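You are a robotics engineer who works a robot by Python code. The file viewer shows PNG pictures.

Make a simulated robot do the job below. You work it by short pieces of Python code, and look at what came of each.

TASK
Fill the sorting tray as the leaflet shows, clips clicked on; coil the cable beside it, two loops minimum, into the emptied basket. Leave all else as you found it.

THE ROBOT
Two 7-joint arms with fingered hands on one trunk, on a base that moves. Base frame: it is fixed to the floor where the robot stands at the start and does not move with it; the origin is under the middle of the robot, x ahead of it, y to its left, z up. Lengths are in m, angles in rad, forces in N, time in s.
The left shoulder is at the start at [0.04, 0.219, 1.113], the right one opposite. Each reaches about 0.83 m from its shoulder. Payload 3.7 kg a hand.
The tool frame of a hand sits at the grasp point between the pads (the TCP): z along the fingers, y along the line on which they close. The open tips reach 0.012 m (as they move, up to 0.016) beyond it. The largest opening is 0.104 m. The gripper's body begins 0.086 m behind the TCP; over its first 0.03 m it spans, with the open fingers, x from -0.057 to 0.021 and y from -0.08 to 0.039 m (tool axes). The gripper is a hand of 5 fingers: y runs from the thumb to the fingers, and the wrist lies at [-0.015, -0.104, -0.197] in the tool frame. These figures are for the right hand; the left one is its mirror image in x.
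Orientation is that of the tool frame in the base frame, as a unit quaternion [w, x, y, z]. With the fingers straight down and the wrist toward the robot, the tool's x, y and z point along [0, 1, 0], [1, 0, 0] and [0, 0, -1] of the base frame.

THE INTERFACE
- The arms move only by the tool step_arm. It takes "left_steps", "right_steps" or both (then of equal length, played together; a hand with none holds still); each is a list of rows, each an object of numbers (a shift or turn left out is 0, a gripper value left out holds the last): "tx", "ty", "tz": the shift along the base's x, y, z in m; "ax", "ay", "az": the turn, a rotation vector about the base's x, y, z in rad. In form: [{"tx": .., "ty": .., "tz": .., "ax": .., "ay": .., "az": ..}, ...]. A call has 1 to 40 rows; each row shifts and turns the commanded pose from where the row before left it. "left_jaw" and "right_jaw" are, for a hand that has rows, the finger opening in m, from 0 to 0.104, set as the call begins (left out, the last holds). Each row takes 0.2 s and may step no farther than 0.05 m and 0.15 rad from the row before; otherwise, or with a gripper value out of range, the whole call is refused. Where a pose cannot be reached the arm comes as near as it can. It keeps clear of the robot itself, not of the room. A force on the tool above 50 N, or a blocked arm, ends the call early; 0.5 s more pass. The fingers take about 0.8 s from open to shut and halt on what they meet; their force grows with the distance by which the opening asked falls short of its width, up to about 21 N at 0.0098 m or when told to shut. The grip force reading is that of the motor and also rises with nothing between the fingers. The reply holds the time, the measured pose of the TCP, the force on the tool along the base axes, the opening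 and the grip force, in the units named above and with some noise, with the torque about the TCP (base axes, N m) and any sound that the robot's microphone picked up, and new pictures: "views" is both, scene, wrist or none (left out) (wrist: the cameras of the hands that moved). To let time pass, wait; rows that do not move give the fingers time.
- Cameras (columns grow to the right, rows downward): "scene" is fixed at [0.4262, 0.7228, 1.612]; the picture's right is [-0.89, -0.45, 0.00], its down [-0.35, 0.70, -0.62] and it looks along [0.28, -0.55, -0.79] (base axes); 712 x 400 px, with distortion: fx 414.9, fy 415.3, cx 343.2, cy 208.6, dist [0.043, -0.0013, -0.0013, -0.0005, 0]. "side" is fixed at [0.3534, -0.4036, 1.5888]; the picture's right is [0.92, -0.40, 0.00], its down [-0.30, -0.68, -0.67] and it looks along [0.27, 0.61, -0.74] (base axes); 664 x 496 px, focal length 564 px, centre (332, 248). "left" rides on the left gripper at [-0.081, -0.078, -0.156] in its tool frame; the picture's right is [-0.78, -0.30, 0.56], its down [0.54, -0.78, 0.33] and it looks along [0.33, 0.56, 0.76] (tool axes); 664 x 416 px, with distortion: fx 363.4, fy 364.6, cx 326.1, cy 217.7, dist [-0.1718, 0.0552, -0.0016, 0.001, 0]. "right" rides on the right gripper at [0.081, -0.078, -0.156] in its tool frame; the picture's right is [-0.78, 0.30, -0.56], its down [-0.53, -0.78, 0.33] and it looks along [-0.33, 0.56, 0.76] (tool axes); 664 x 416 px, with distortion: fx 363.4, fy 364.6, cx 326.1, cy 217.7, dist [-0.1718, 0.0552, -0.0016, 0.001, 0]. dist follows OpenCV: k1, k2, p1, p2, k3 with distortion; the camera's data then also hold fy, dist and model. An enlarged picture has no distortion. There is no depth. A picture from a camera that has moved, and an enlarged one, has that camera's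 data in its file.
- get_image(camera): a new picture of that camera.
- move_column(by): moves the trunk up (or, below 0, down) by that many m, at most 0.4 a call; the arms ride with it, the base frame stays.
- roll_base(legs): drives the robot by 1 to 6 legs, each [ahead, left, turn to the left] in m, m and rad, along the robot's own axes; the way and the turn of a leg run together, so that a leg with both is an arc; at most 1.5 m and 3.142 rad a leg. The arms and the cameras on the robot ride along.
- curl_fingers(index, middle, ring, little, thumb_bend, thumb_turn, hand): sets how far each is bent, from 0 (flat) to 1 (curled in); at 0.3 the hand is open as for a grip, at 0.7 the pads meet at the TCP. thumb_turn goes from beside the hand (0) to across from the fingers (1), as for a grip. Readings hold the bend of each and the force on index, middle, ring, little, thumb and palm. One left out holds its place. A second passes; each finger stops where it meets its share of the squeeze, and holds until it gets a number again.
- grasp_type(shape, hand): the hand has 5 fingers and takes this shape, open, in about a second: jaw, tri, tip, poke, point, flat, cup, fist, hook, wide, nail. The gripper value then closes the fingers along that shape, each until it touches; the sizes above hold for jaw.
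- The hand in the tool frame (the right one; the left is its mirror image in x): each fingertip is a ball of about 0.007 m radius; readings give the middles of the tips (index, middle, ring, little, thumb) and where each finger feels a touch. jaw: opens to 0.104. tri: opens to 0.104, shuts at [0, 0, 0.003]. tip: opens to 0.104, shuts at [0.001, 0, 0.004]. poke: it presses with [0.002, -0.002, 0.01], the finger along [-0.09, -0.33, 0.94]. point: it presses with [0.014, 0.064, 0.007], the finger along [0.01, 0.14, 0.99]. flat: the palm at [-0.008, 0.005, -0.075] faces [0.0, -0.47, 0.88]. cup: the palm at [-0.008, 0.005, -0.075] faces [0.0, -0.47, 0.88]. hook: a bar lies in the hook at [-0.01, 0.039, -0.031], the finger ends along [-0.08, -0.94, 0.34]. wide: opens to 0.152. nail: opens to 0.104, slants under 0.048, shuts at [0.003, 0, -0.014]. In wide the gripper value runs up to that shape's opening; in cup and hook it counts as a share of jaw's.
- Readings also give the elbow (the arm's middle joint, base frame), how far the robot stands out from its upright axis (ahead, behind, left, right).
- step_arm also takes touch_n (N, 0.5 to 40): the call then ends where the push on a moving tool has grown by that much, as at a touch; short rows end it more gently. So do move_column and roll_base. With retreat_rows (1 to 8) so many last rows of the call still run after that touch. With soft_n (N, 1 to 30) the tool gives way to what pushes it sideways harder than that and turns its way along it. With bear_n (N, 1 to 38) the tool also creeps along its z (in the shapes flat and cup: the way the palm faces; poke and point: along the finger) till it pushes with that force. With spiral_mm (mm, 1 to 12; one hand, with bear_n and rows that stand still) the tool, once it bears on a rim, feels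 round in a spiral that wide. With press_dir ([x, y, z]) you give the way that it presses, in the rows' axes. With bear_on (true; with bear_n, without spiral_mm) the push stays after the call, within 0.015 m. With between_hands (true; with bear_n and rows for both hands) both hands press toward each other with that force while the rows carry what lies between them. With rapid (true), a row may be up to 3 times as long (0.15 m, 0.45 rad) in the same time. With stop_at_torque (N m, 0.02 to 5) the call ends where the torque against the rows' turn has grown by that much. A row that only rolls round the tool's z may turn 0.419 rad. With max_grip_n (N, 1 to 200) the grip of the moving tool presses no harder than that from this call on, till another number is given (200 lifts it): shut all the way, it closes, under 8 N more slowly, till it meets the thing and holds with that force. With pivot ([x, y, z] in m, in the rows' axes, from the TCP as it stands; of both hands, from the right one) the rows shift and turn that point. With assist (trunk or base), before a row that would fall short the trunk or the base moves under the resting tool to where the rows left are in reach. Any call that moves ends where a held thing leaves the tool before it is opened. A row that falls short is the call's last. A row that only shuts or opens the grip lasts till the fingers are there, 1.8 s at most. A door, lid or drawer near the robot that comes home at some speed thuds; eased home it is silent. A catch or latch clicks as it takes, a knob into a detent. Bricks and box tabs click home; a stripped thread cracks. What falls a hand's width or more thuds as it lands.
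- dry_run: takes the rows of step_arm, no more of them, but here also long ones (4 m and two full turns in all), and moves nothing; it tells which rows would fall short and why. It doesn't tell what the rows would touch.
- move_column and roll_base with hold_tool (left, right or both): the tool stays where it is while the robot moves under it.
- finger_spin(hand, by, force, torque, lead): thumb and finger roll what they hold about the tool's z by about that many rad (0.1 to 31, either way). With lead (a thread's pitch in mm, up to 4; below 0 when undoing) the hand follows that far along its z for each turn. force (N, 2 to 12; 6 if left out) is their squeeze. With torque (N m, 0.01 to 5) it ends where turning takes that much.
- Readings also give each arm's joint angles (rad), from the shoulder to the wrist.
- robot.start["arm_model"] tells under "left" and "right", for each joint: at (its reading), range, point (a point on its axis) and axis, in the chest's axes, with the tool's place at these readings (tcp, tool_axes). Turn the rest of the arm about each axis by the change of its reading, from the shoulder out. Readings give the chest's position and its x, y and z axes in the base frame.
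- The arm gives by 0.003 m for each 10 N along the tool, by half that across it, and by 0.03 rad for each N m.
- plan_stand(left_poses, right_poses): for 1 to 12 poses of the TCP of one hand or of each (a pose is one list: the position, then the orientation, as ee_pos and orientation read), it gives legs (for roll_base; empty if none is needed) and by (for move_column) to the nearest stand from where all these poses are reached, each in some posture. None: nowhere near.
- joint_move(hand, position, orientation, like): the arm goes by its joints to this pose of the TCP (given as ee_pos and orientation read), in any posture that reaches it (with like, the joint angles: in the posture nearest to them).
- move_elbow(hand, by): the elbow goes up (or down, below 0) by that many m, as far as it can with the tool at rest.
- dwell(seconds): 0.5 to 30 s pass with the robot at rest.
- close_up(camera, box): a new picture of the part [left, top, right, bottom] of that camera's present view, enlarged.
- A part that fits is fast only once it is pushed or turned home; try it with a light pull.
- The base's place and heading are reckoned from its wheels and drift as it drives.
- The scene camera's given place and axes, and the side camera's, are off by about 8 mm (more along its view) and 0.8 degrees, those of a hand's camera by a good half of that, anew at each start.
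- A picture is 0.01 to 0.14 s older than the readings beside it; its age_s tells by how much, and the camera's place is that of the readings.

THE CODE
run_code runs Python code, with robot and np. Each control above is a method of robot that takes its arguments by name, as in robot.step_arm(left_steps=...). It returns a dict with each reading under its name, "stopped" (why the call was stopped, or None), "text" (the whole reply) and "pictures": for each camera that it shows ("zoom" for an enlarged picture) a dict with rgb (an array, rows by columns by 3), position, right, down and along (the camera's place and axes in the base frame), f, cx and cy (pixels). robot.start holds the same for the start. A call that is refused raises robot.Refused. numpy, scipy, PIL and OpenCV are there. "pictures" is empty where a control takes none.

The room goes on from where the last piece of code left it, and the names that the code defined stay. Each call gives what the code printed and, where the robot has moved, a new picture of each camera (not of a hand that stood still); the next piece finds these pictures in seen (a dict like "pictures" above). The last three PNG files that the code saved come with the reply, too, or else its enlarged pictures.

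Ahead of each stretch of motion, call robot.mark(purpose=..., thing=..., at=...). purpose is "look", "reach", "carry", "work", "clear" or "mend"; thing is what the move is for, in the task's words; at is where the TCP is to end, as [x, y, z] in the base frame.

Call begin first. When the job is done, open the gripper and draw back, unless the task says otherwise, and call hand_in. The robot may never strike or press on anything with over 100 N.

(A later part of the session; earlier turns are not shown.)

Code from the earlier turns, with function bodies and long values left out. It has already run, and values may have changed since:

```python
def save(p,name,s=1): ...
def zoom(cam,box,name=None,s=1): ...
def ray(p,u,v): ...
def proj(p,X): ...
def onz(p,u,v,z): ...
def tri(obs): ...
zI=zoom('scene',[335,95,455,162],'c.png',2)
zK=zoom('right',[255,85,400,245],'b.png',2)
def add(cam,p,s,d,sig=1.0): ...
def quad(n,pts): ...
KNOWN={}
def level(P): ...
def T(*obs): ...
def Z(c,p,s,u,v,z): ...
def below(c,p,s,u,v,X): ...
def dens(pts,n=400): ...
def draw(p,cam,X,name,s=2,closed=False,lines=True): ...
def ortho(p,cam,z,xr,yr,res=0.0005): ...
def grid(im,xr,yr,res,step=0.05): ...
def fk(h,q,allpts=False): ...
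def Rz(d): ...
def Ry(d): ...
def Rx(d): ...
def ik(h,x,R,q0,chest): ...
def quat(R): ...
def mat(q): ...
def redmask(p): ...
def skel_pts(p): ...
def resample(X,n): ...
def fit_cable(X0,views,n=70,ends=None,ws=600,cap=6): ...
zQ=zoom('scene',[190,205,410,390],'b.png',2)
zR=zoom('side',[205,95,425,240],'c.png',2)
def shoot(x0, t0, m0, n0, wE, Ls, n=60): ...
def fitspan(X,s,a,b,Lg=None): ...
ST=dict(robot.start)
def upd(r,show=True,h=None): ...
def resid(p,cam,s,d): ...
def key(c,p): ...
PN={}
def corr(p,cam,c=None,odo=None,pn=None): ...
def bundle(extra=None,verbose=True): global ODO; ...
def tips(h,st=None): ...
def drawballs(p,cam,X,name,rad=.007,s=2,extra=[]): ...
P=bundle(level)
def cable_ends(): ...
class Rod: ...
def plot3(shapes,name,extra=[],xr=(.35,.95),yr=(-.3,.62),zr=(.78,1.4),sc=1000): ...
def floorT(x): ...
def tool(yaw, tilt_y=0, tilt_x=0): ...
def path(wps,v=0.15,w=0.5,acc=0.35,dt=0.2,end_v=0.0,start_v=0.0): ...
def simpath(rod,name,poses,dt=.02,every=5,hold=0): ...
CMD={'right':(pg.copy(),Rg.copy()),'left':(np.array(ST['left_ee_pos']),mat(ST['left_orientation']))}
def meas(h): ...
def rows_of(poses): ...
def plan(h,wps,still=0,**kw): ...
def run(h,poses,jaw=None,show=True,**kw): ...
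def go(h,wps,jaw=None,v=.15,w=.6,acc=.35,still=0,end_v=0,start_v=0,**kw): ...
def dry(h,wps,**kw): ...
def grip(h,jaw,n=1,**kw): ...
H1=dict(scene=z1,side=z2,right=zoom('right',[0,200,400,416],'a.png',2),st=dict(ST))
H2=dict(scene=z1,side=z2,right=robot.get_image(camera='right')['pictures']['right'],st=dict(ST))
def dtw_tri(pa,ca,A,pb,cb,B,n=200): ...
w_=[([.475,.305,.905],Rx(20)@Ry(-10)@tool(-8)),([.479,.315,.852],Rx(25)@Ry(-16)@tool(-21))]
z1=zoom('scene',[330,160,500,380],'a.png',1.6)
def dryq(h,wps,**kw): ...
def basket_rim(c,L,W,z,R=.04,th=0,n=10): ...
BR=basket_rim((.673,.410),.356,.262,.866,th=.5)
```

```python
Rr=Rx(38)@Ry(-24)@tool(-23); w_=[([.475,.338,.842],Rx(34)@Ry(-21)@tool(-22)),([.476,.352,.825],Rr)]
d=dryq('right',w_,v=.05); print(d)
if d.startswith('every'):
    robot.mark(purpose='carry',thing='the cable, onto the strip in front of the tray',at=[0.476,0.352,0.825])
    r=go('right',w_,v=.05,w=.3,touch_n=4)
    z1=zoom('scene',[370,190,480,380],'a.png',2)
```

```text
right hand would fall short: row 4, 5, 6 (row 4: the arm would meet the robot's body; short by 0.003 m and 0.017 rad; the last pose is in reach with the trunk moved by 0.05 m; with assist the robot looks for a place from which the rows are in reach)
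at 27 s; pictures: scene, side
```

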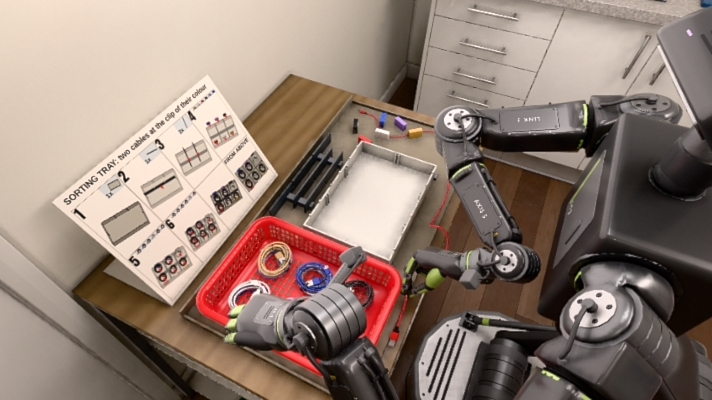

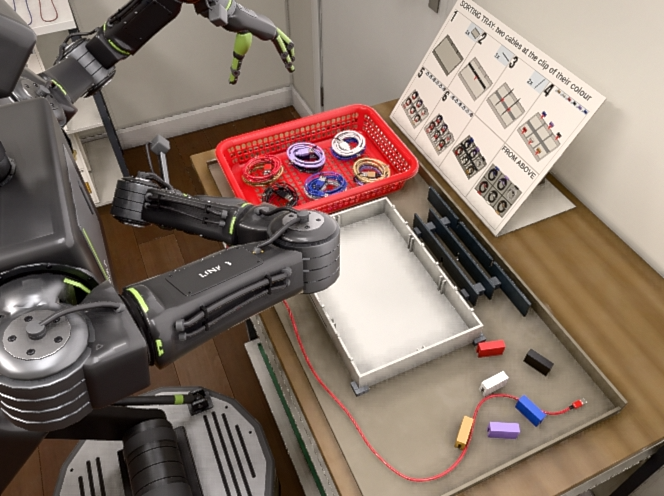

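```python
Rr=Rx(42)@Ry(-19)@tool(-25); w_=[([.476,.338,.843],Rx(35)@Ry(-18)@tool(-23)),([.476,.352,.825],Rr)]
d=dryq('right',w_,v=.05); print(d)
if d.startswith('every'):
    robot.mark(purpose='carry',thing='the cable, onto the strip in front of the tray',at=[0.476,0.352,0.825])
    r=go('right',w_,v=.05,w=.3,touch_n=4)
    z1=zoom('scene',[370,190,480,380],'a.png',2)
```

```text
every row is in reach
right t 29.4 pos [0.4751, 0.3515, 0.8262] rpy [ 45.2   3.7 -31. ] F [-0.7, -0.2, 0.3] M [-0.02, -0.01, 0.04] gap 0.0002 g 12.2 [0.0, 0.1, 0.1, 0.0, 0.0, 0.0] q [ 1.06 -0.17 -1.84  1.98  0.14 -1.91  2.86]
  | right joints allow a turn about the tool's z of: [0.524, -3.491]
   err mm [-0.9 -0.5  1.2] deg [-0.01  0.02 -0.13]
at 30 s; pictures: scene, right, side, a.png
```

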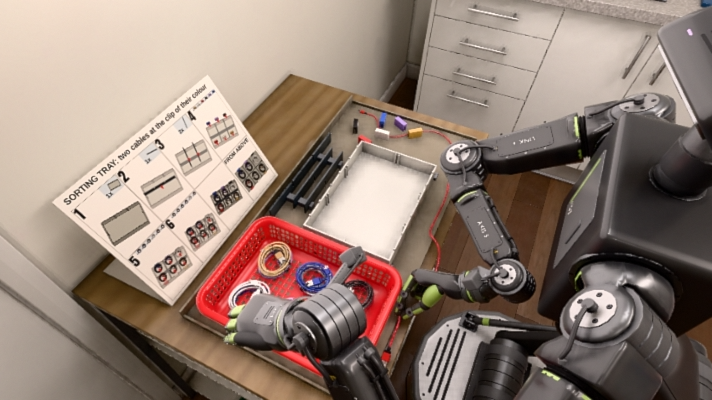

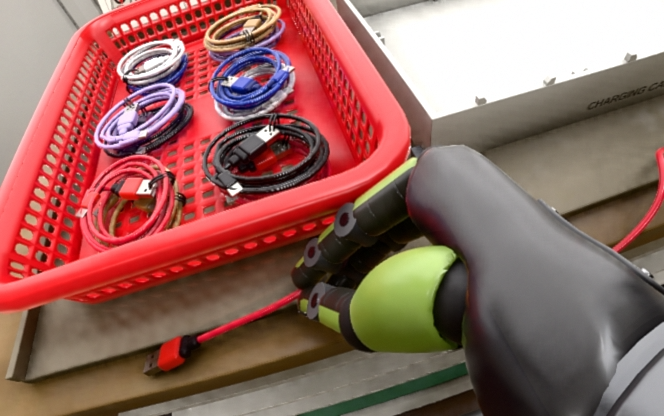

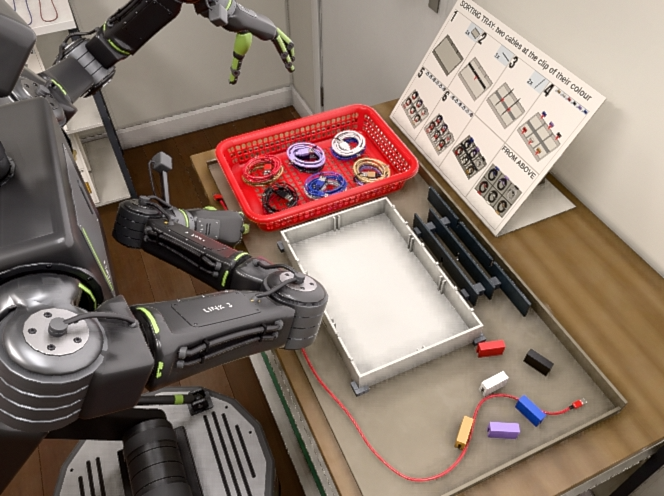

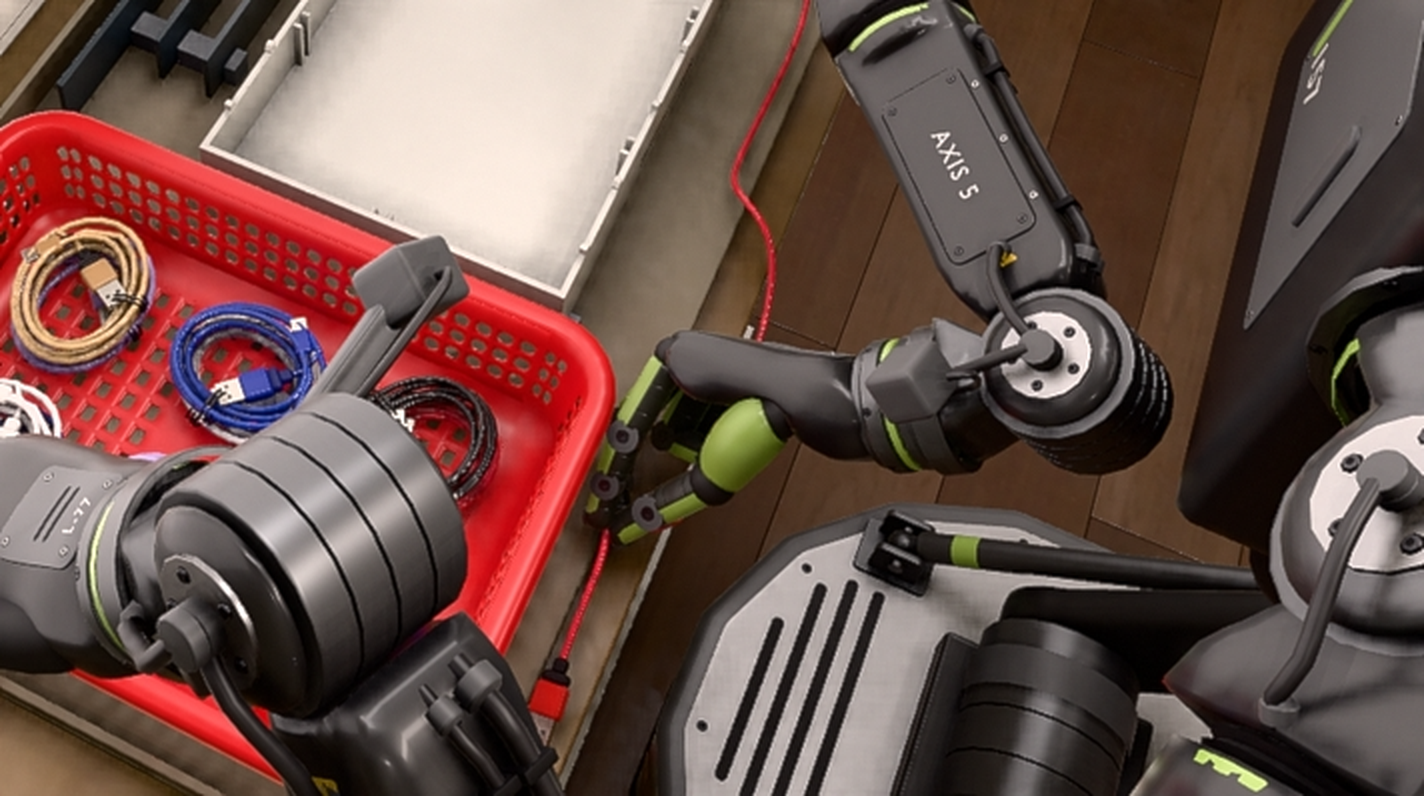

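```python
robot.mark(purpose='clear',thing='the cable',at=[0.476,0.352,0.825])
r=grip('right',0.008,n=3)
z1=zoom('scene',[370,190,480,380],'a.png',2)
```

```text
right t 31.8 pos [0.4761, 0.3523, 0.8245] rpy [ 45.3   3.5 -31. ] F [-1.0, -0.8, 1.6] M [-0.01, 0.0, -0.04] gap 0.0071 g 0.0 [0.0, 2.3, 0.1, 0.1, 0.1, 0.0] q [ 1.06 -0.17 -1.84  1.98  0.14 -1.91  2.86]
  | right joints allow a turn about the tool's z of: [0.524, -3.491]
   err mm [ 0.1  0.3 -0.5] deg [-0.05 -0.13 -0.19]
at 32 s; pictures: scene, right, side, a.png
```

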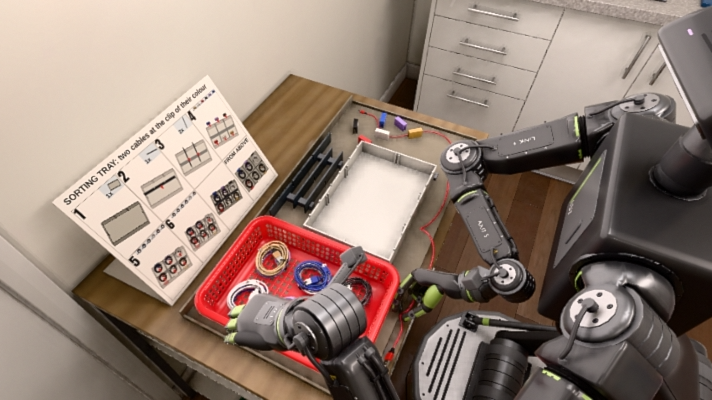

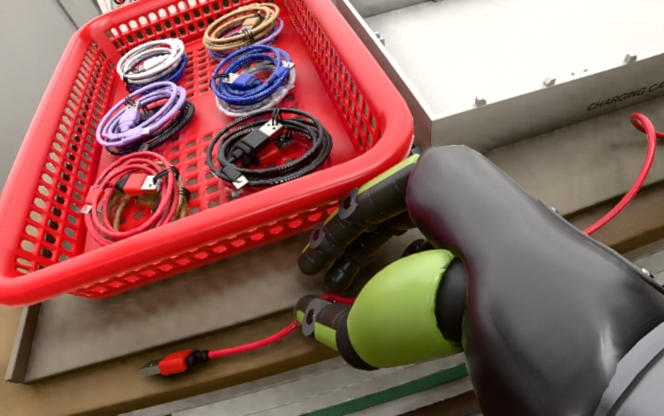

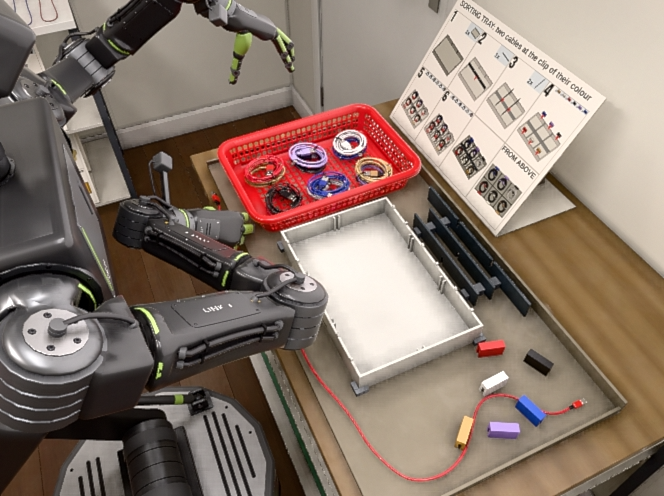

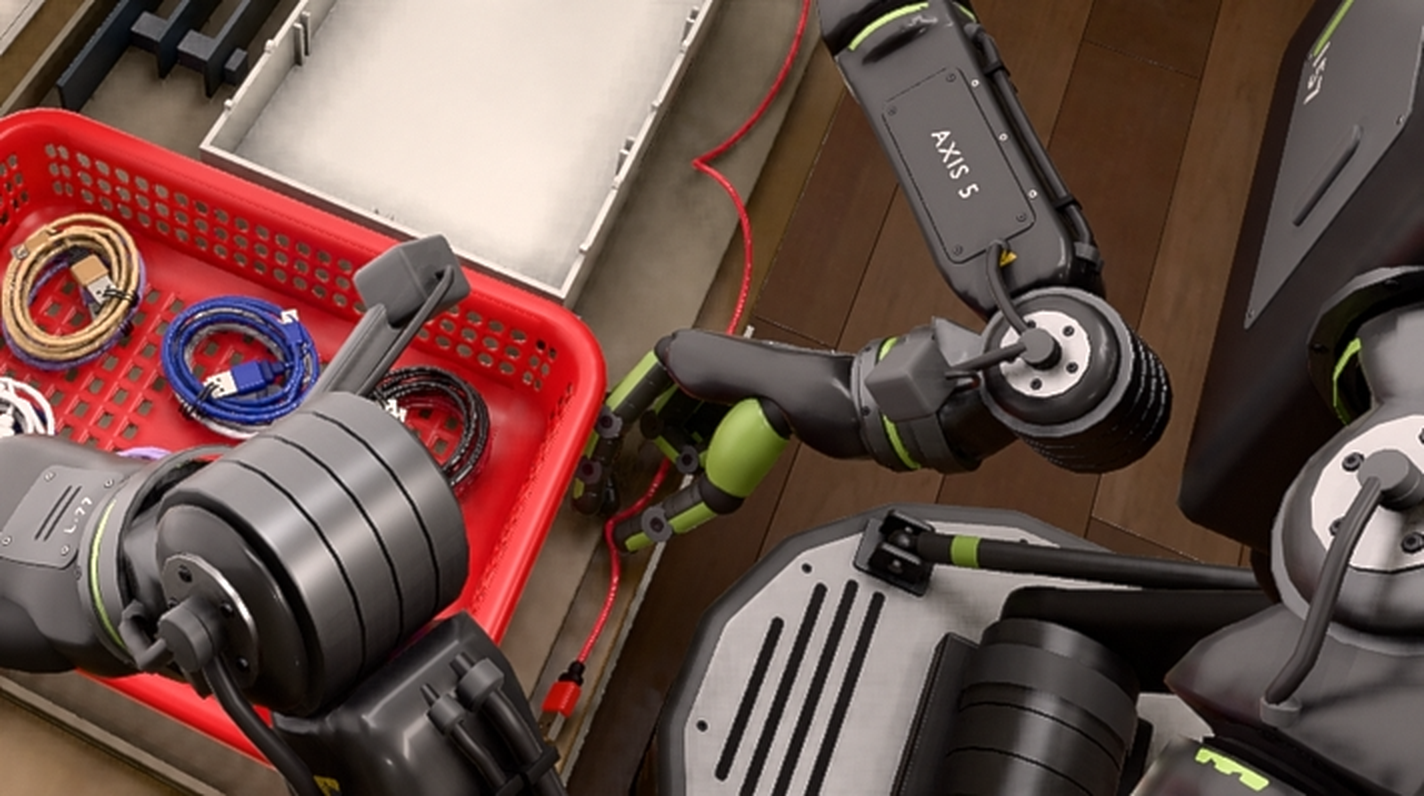

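```python
for n in ['lgL','lgR','s1L','s1R','s2L','s2R']: print(n,P[n])
def yaw_of(a,b): d=a-b; return np.degrees(np.arctan2(d[1],d[0]))-90
lgc=(P['lgL']+P['lgR'])/2; lgyaw=yaw_of(P['lgL'],P['lgR']); print(lgc,lgyaw)
p0,Rc=CMD['right']
w_=[(p0+[-.008,-.012,.025],Rx(38)@Ry(-14)@tool(-22)),([.485,.30,.91],Rx(25)@Ry(-8)@tool(-12)),([.56,.23,.96],Rx(8)@tool(0))]
d=dryq('right',w_+[([.76,.13,.95],tool(0)),(lgc+[0,0,.045],tool(lgyaw))]); print(d)
if d.startswith('every'):
    robot.mark(purpose='clear',thing='the cable',at=[0.56,0.23,0.96])
    r=go('right',w_,v=.14,end_v=.1)
    robot.mark(purpose='reach',thing='the long divider',at=(lgc+[0,0,-.008]).tolist())
    r=go('right',[([.76,.13,.95],tool(0)),(lgc+[0,0,.04],tool(lgyaw))],jaw=.018,v=.18,start_v=.1)
    z1=zoom('scene',[370,150,480,380],'a.png',2); z2=zoom('side',[170,160,400,460],'b.png',1.6)
```

```text
lgL [0.8502 0.2607 0.8474]
lgR [ 0.8529 -0.0483  0.8472]
s1L [0.7868 0.2072 0.8478]
s1R [0.7891 0.0036 0.8472]
s2L [0.8188 0.2075 0.8474]
s2R [0.8209 0.0039 0.8471]
[0.8515 0.1062 0.8473] 0.49857190152745545
every row is in reach
right t 34.6 pos [0.5601, 0.2295, 0.9596] rpy [8.1 0.2 0.1] F [-0.7, 0.4, 0.3] M [-0.02, 0.01, -0.02] gap 0.0065 g 0.0 [0.0, 0.1, 0.0, 0.0, 0.0, 0.0] q [ 1.67  0.22 -1.51  2.08  1.04 -1.65  1.87]
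  | right joints allow a turn about the tool's z of: [1.745, -4.363]
   err mm [ 0.1 -0.5 -0.4] deg [0.11 0.16 0.09]
right t 37.3 pos [0.8509, 0.107, 0.8854] rpy [0.1 0.2 0.5] F [-0.2, -0.2, 0.0] M [-0.01, 0.01, 0.01] gap 0.016 g 0.0 [0.0, 0.0, 0.0, 0.0, 0.0, 0.0] q [ 1.52  0.22 -1.59  0.98  1.06 -1.07  0.89]
  | right joints allow a turn about the tool's z of: [0.873, -1.047]
   err mm [-0.6  0.8 -1.9] deg [ 0.08  0.24 -0.01]
at 37 s; pictures: scene, right, side, a.png, b.png
```

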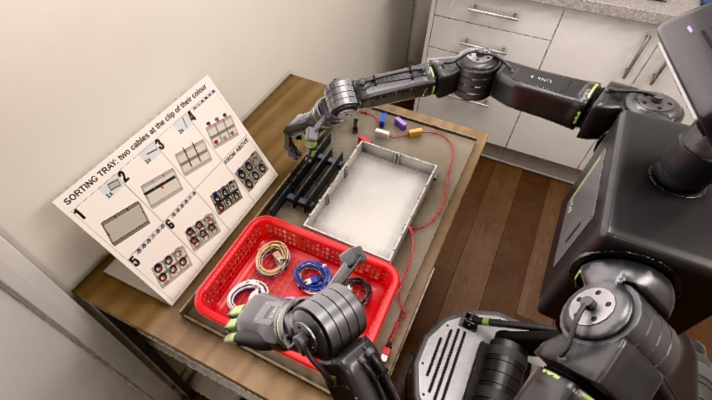

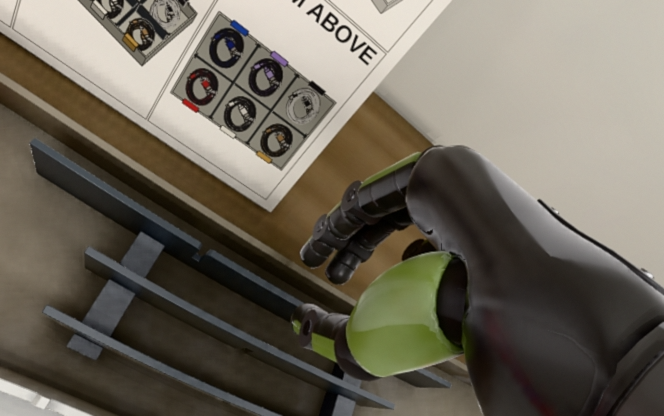

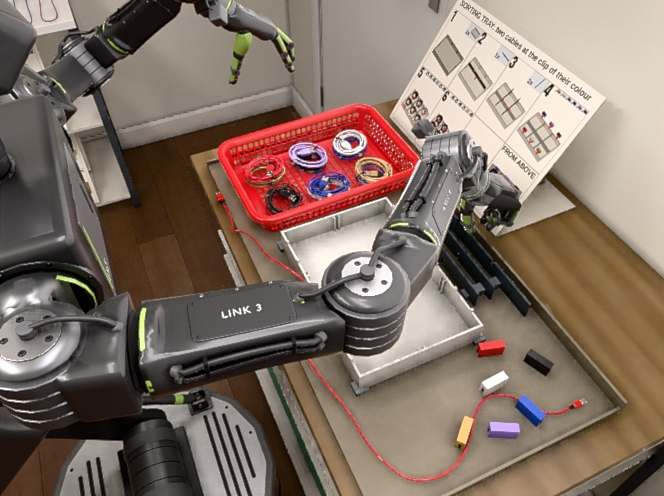

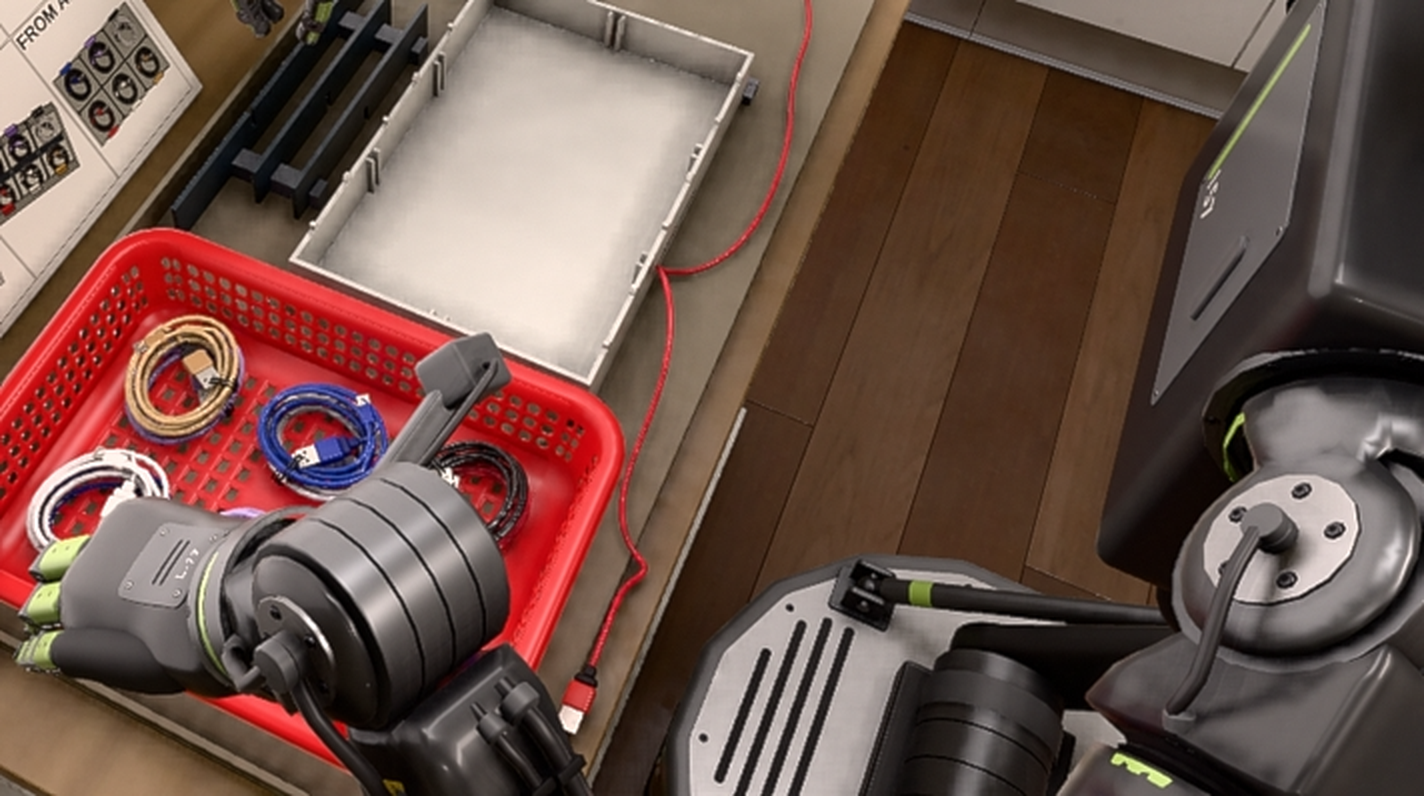

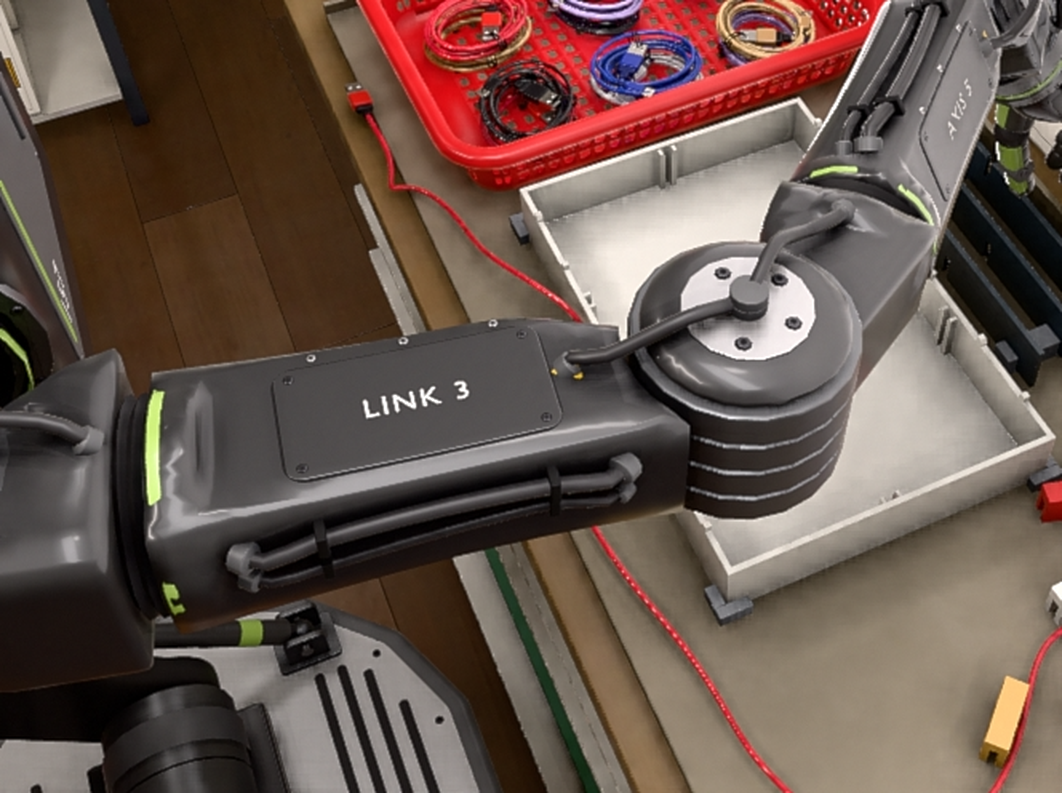

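```python
def plate(a,b,h=.036,t=.004):
    d=(a-b)/np.linalg.norm(a-b); n=np.array([d[1],-d[0],0])*t/2; dz=np.array([0,0,h])
    return [np.array([a-n,b-n,b+n,a+n,a-n]),np.array([a-n,a-n-dz,b-n-dz,b-n])]
z_r5=zoom('right',[10,120,330,380]); z_r6=zoom('right',[280,290,480,416])
ex=plate(P['lgL'],P['lgR'])+plate(P['s1L'],P['s1R'])+plate(P['s2L'],P['s2R'])
drawballs(z_r5,'right',tips('right')[[0,1,4]],'a.png',extra=ex); drawballs(z_r6,'right',tips('right')[[0,1,4]],'b.png',extra=ex)
z=zoom('scene',[270,110,340,180],'c.png',1.6)
print(tips('right'))
```

```text
[[0.8669 0.1162 0.8815]
 [0.867  0.0973 0.8815]
 [0.8445 0.0814 0.9399]
 [0.8435 0.0703 0.9473]
 [0.8337 0.1067 0.8821]]
at 37 s; pictures: a.png, b.png, c.png
```

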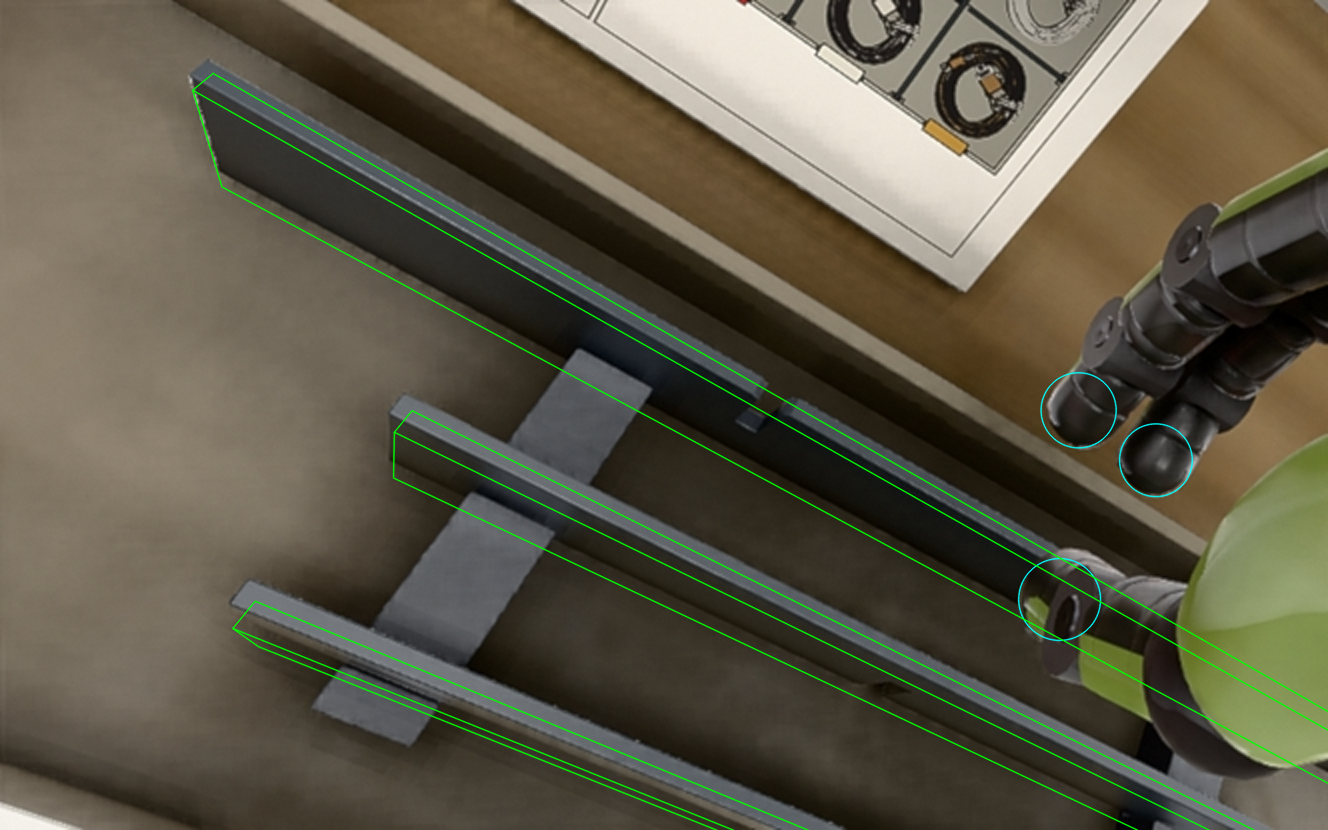

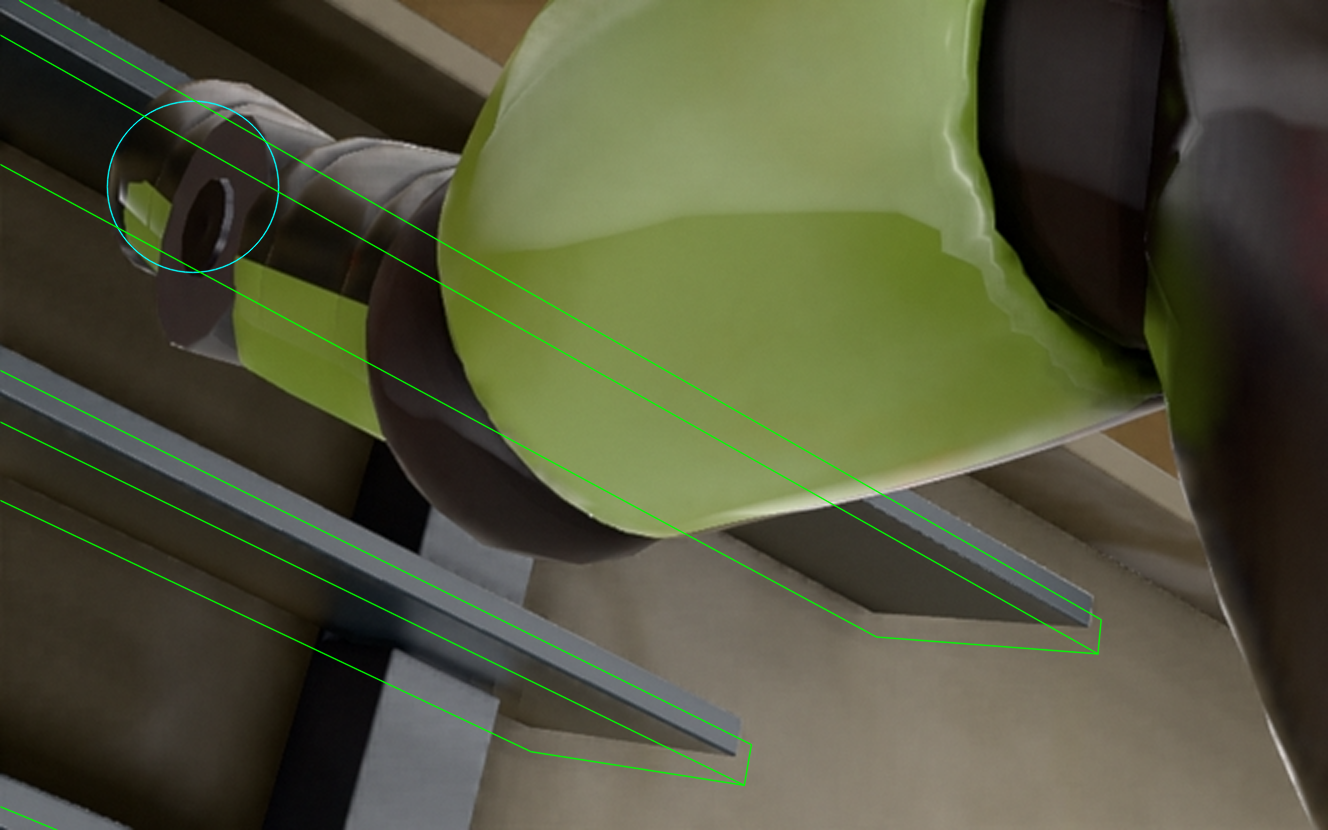

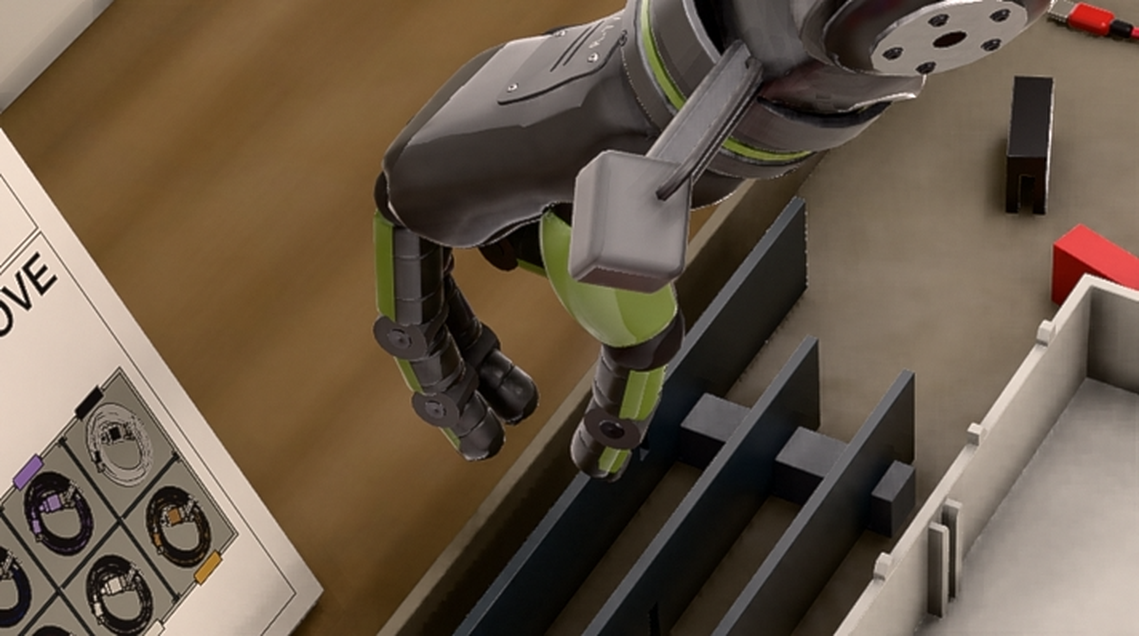

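```python
d5=dict(lgL=(200,68),s2L=(398,405),s1L=(240,592)); d6=dict(lgR=(1091,610),s2R=(738,736))
resid(z_r5,'right',2,d5); resid(z_r6,'right',2,d6)
tp=tips('right'); print(proj(corr(z,'scene'),tp[[0,1,4]])*1.6)
add('right',z_r5,2,d5,.8); add('right',z_r6,2,d6,1.0)
add('scene',z,1.6,dict(ti2=(478,432),tm2=(513,396),tt2=(597,450)),1.5); add('right',z_r5,2,dict(ti2=(1079,410),tm2=(1156,460)),1.0)
for n,i in (('ti2',0),('tm2',1),('tt2',4)): KNOWN[n]=(tp[i],0.0008); P[n]=tp[i]
d7=dict(FL=(1071,659),lgL=(1199,619)); d8=dict(FR=(993,386),redB=(1050,432),redC=(1064,486),redD=(947,543),redA=(932,489),blackA=(1178,468),blackB=(1278,561),blackC=(1265,606),blackD=(1163,511),whiteB=(1060,687),whiteC=(1088,734))
resid(H2['rb'],'right',2,d7); resid(H2['rz'],'right',2,d8)
add('right',H2['rb'],2,dict(FL=d7['FL']),.8); add('right',H2['rz'],2,d8,1.0)
add('right',H1['right'],2,dict(NR=(138,329)),.8); resid(H1['right'],'right',2,dict(NR=(138,329)))
P=bundle(level)
for k in PN: print(k,np.round(PN[k]*1000,1))
resid(z_r5,'right',2,d5); resid(z_r6,'right',2,d6)
for n in ['lgL','lgR','s1L','s1R','s2L','s2R']: print(n,P[n])
```

```text
lgL [1.7 1.7 0. ]; s2L [1.8 2.1 0. ]; s1L [2.3 2.3 0. ]; 
lgR [2.4 2.  0. ]; s2R [2.2 2.1 0. ]; 
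[[470.2018 446.0383]
 [505.3287 403.0305]
 [592.4921 461.8026]]
FL [2.  1.5 0. ]; lgL [-2.6  2.   0. ]; 
FR [1.7 0.8 0. ]; redB [1.3 0.6 0. ]; redC [1.  0.4 0. ]; redD [0.9 0.5 0. ]; redA [1.  0.5 0. ]; blackA [1.3 0.8 0. ]; blackB [1.1 0.4 0. ]; blackC [1.6 0.1 0. ]; blackD [1.8 0.9 0. ]; whiteB [1.1 0.6 0. ]; whiteC [1.2 0.3 0. ]; 
NR [0.6 1.4 0. ]; 
rms 0.5825008175938566
big ('ti2', 'scene') [0.7896 3.1699]
scene [-0.0003  0.0028 -0.0182  0.0052 -0.0018 -0.0088] sd [0.0023 0.0019 0.002  0.0017 0.002  0.0018]
side [ 0.0008  0.0027 -0.0022 -0.0079 -0.0042  0.006 ] sd [0.0016 0.0015 0.0014 0.0015 0.0019 0.0018]
left [-0.0016 -0.0012 -0.0016  0.0041 -0.0083 -0.0009] sd [0.0019 0.0014 0.0015 0.003  0.0039 0.0032]
right [ 0.0026 -0.0002  0.0085 -0.0006 -0.0059 -0.0051] sd [0.0006 0.0005 0.0007 0.0013 0.0015 0.0016]
odo [-0.0008 -0.0043 -0.0016]
FL [0.7572 0.2673 0.85  ] [0.0006 0.0005 0.0006]
FR [ 0.7602 -0.0532  0.8502] [0.0004 0.0004 0.0006]
NL [0.5423 0.2645 0.8502] [0.0007 0.0007 0.0007]
NR [ 0.5457 -0.056   0.8505] [0.0004 0.0004 0.0006]
('left', (np.float64(0.3773), np.float64(0.3064), np.float64(1.1453))) [-0.3 -0.3  0.  -0.  -0.1 -0.9]
('left', (np.float64(0.5439), np.float64(0.4744), np.float64(1.1442))) [ 0.3  0.3  0.   0.3 -0.4  1. ]
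('right', (np.float64(0.3976), np.float64(-0.0229), np.float64(1.1898))) [ 0.3  0.2  0.2  0.  -0.2 -0.5]
('right', (np.float64(0.5636), np.float64(0.1451), np.float64(1.1891))) [ 0.3  0.3  0.4  0.3 -0.5  0.6]
('right', (np.float64(0.5468), np.float64(-0.191), np.float64(1.125))) [ 0.3  0.2 -0.3 -0.1 -1.1  0.6]
('right', (np.float64(0.3924), np.float64(0.1736), np.float64(1.3465))) [-0.2 -0.1 -0.  -0.7  0.3  0.1]
('right', (np.float64(0.5556), np.float64(-0.1075), np.float64(1.1227))) [-0.2 -0.2 -0.  -0.2  0.2  0. ]
('right', (np.float64(0.7732), np.float64(0.1873), np.float64(1.0427))) [-0.3 -0.4 -0.3  1.1  0.2 -0.4]
lgL [-0. -0.  0.]; s2L [-0.  0.  0.]; s1L [0.1 0.1 0. ]; 
lgR [ 0.2 -0.2  0. ]; s2R [ 0.1 -0.1  0. ]; 
lgL [0.8514 0.2638 0.846 ]
lgR [ 0.8548 -0.0474  0.8457]
s1L [0.7878 0.2099 0.8462]
s1R [0.7903 0.0047 0.8458]
s2L [0.8198 0.2103 0.846 ]
s2R [0.8224 0.0051 0.8458]
at 37 s; pictures: none, as the robot has not moved
```

```python
ZM=T(('scene',zI,2,203,94),('right',zK,2,938,280))[0][2]; print('mat',ZM,'backwall',T(('scene',zI,2,198,2),('right',zK,2,1000,243))[0], below('right',z_r5,2,219,172,P['lgL']))
lgc=(P['lgL']+P['lgR'])/2; lgyaw=yaw_of(P['lgL'],P['lgR']); print(lgc,lgyaw)
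r=go('right',[(lgc+[0.0005,0,.015],tool(lgyaw)),(lgc+[0.0005,0,-.005],tool(lgyaw))],jaw=.012,v=.05,still=2)
print(tips('right')[[0,1,4]])
```

```text
mat 0.809549186561713 backwall [ 0.8826 -0.2393  0.834 ] [0.8502 0.2648 0.808 ]
[0.8531 0.1082 0.8458] 0.6314787721802446
right t 38.9 pos [0.853, 0.1087, 0.8398] rpy [0.2 0.2 0.5] F [-0.5, -0.8, -0.3] M [0.02, 0.03, 0.0] gap 0.0128 g 0.0 [0.0, 0.2, 0.1, 0.1, 0.0, 0.0] q [ 1.44  0.19 -1.6   0.92  1.01 -1.    0.9 ]
  | right joints allow a turn about the tool's z of: [0.698, -0.873]
   err mm [-0.6  0.5 -1. ] deg [ 0.16  0.16 -0.15]
[[0.8664 0.1157 0.8354]
 [0.8652 0.1002 0.8352]
 [0.8391 0.1082 0.8361]]
at 39 s; pictures: scene, right, side
```

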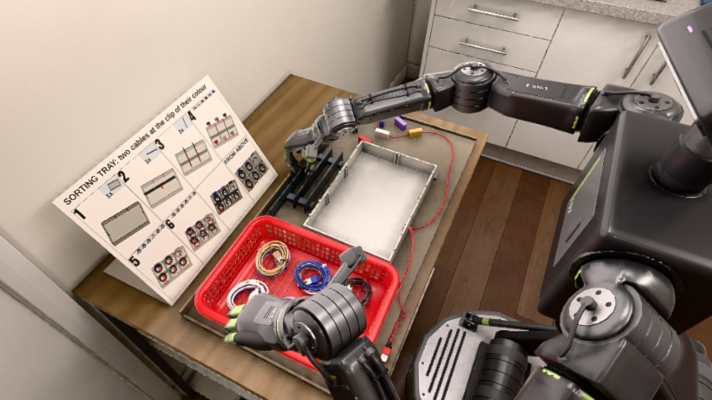

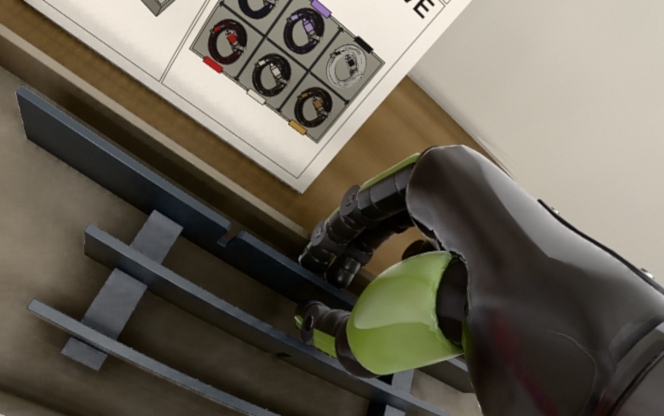

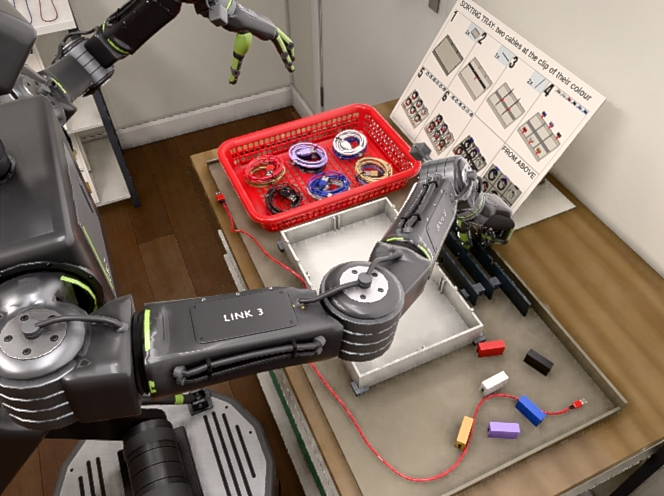

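```python
r=grip('right',0.0,max_grip_n=18); print(r['right_fingertips'])
G0=dict(pos=meas('right')[0],R=meas('right')[1])
TC=np.mean([P[k] for k in ['FL','FR','NL','NR']],0); TY=(yaw_of(P['FL'],P['FR'])+yaw_of(P['NL'],P['NR']))/2; print(TC,TY)
if not r['stopped'] and r['right_grasp_force']>5:
    robot.mark(purpose='carry',thing='the long divider',at=[TC[0],TC[1],0.845])
    p0,Rc=CMD['right']
    r=go('right',[(p0+[0,0,.03],Rc),(p0+[-.015,0,.06],Rc),([.76,p0[1],.912],Rc),([TC[0]+.008,TC[1],.903],tool(TY)),([TC[0],TC[1],.888],tool(TY))],v=.13,still=2)
    print(r['right_fingertips'])
    za=zoom('right',[0,60,200,200],'a.png',2); zb=zoom('scene',[320,140,430,260],'b.png',2); zc=zoom('side',[320,190,460,400],'c.png',2)
```

```text
right t 41.2 pos [0.8525, 0.1085, 0.8415] rpy [0.2 0.2 0.6] F [0.5, 0.1, -0.5] M [0.01, 0.0, 0.03] gap 0.0014 g 17.5 [7.8, 8.4, 0.1, 0.0, 15.5, 0.1] q [ 1.44  0.19 -1.6   0.92  1.01 -1.    0.9 ]
  | right joints allow a turn about the tool's z of: [0.698, -0.873]
   err mm [-1.1  0.3  0.7] deg [0.16 0.16 0.02]
[[0.0065, 0.0053, 0.0038], [-0.0103, 0.0059, 0.0028], [-0.0252, -0.0057, -0.0647], [-0.0372, -0.0056, -0.0698], [-0.0006, -0.0064, 0.0014]]
[0.6513 0.1056 0.8502] 0.5719229352577742
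right t 44.1 pos [0.6511, 0.1045, 0.889] rpy [0.2 0.2 0.5] F [0.3, 0.5, -0.8] M [0.01, 0.0, 0.01] gap 0.0009 g 18.3 [8.5, 8.7, 0.0, 0.1, 17.0, 0.0] q [ 1.56  0.55 -1.65  1.99  0.88 -1.42  1.5 ]
  | right joints allow a turn about the tool's z of: [1.92, -3.84]
   err mm [-0.2 -1.1  1. ] deg [ 0.16  0.16 -0.09]
[[0.0065, 0.0053, 0.0038], [-0.0082, 0.0057, 0.0028], [-0.0251, -0.0055, -0.0652], [-0.0368, -0.0043, -0.0698], [-0.0006, -0.0064, 0.0014]]
at 44 s; pictures: scene, right, side, a.png, b.png, c.png
```

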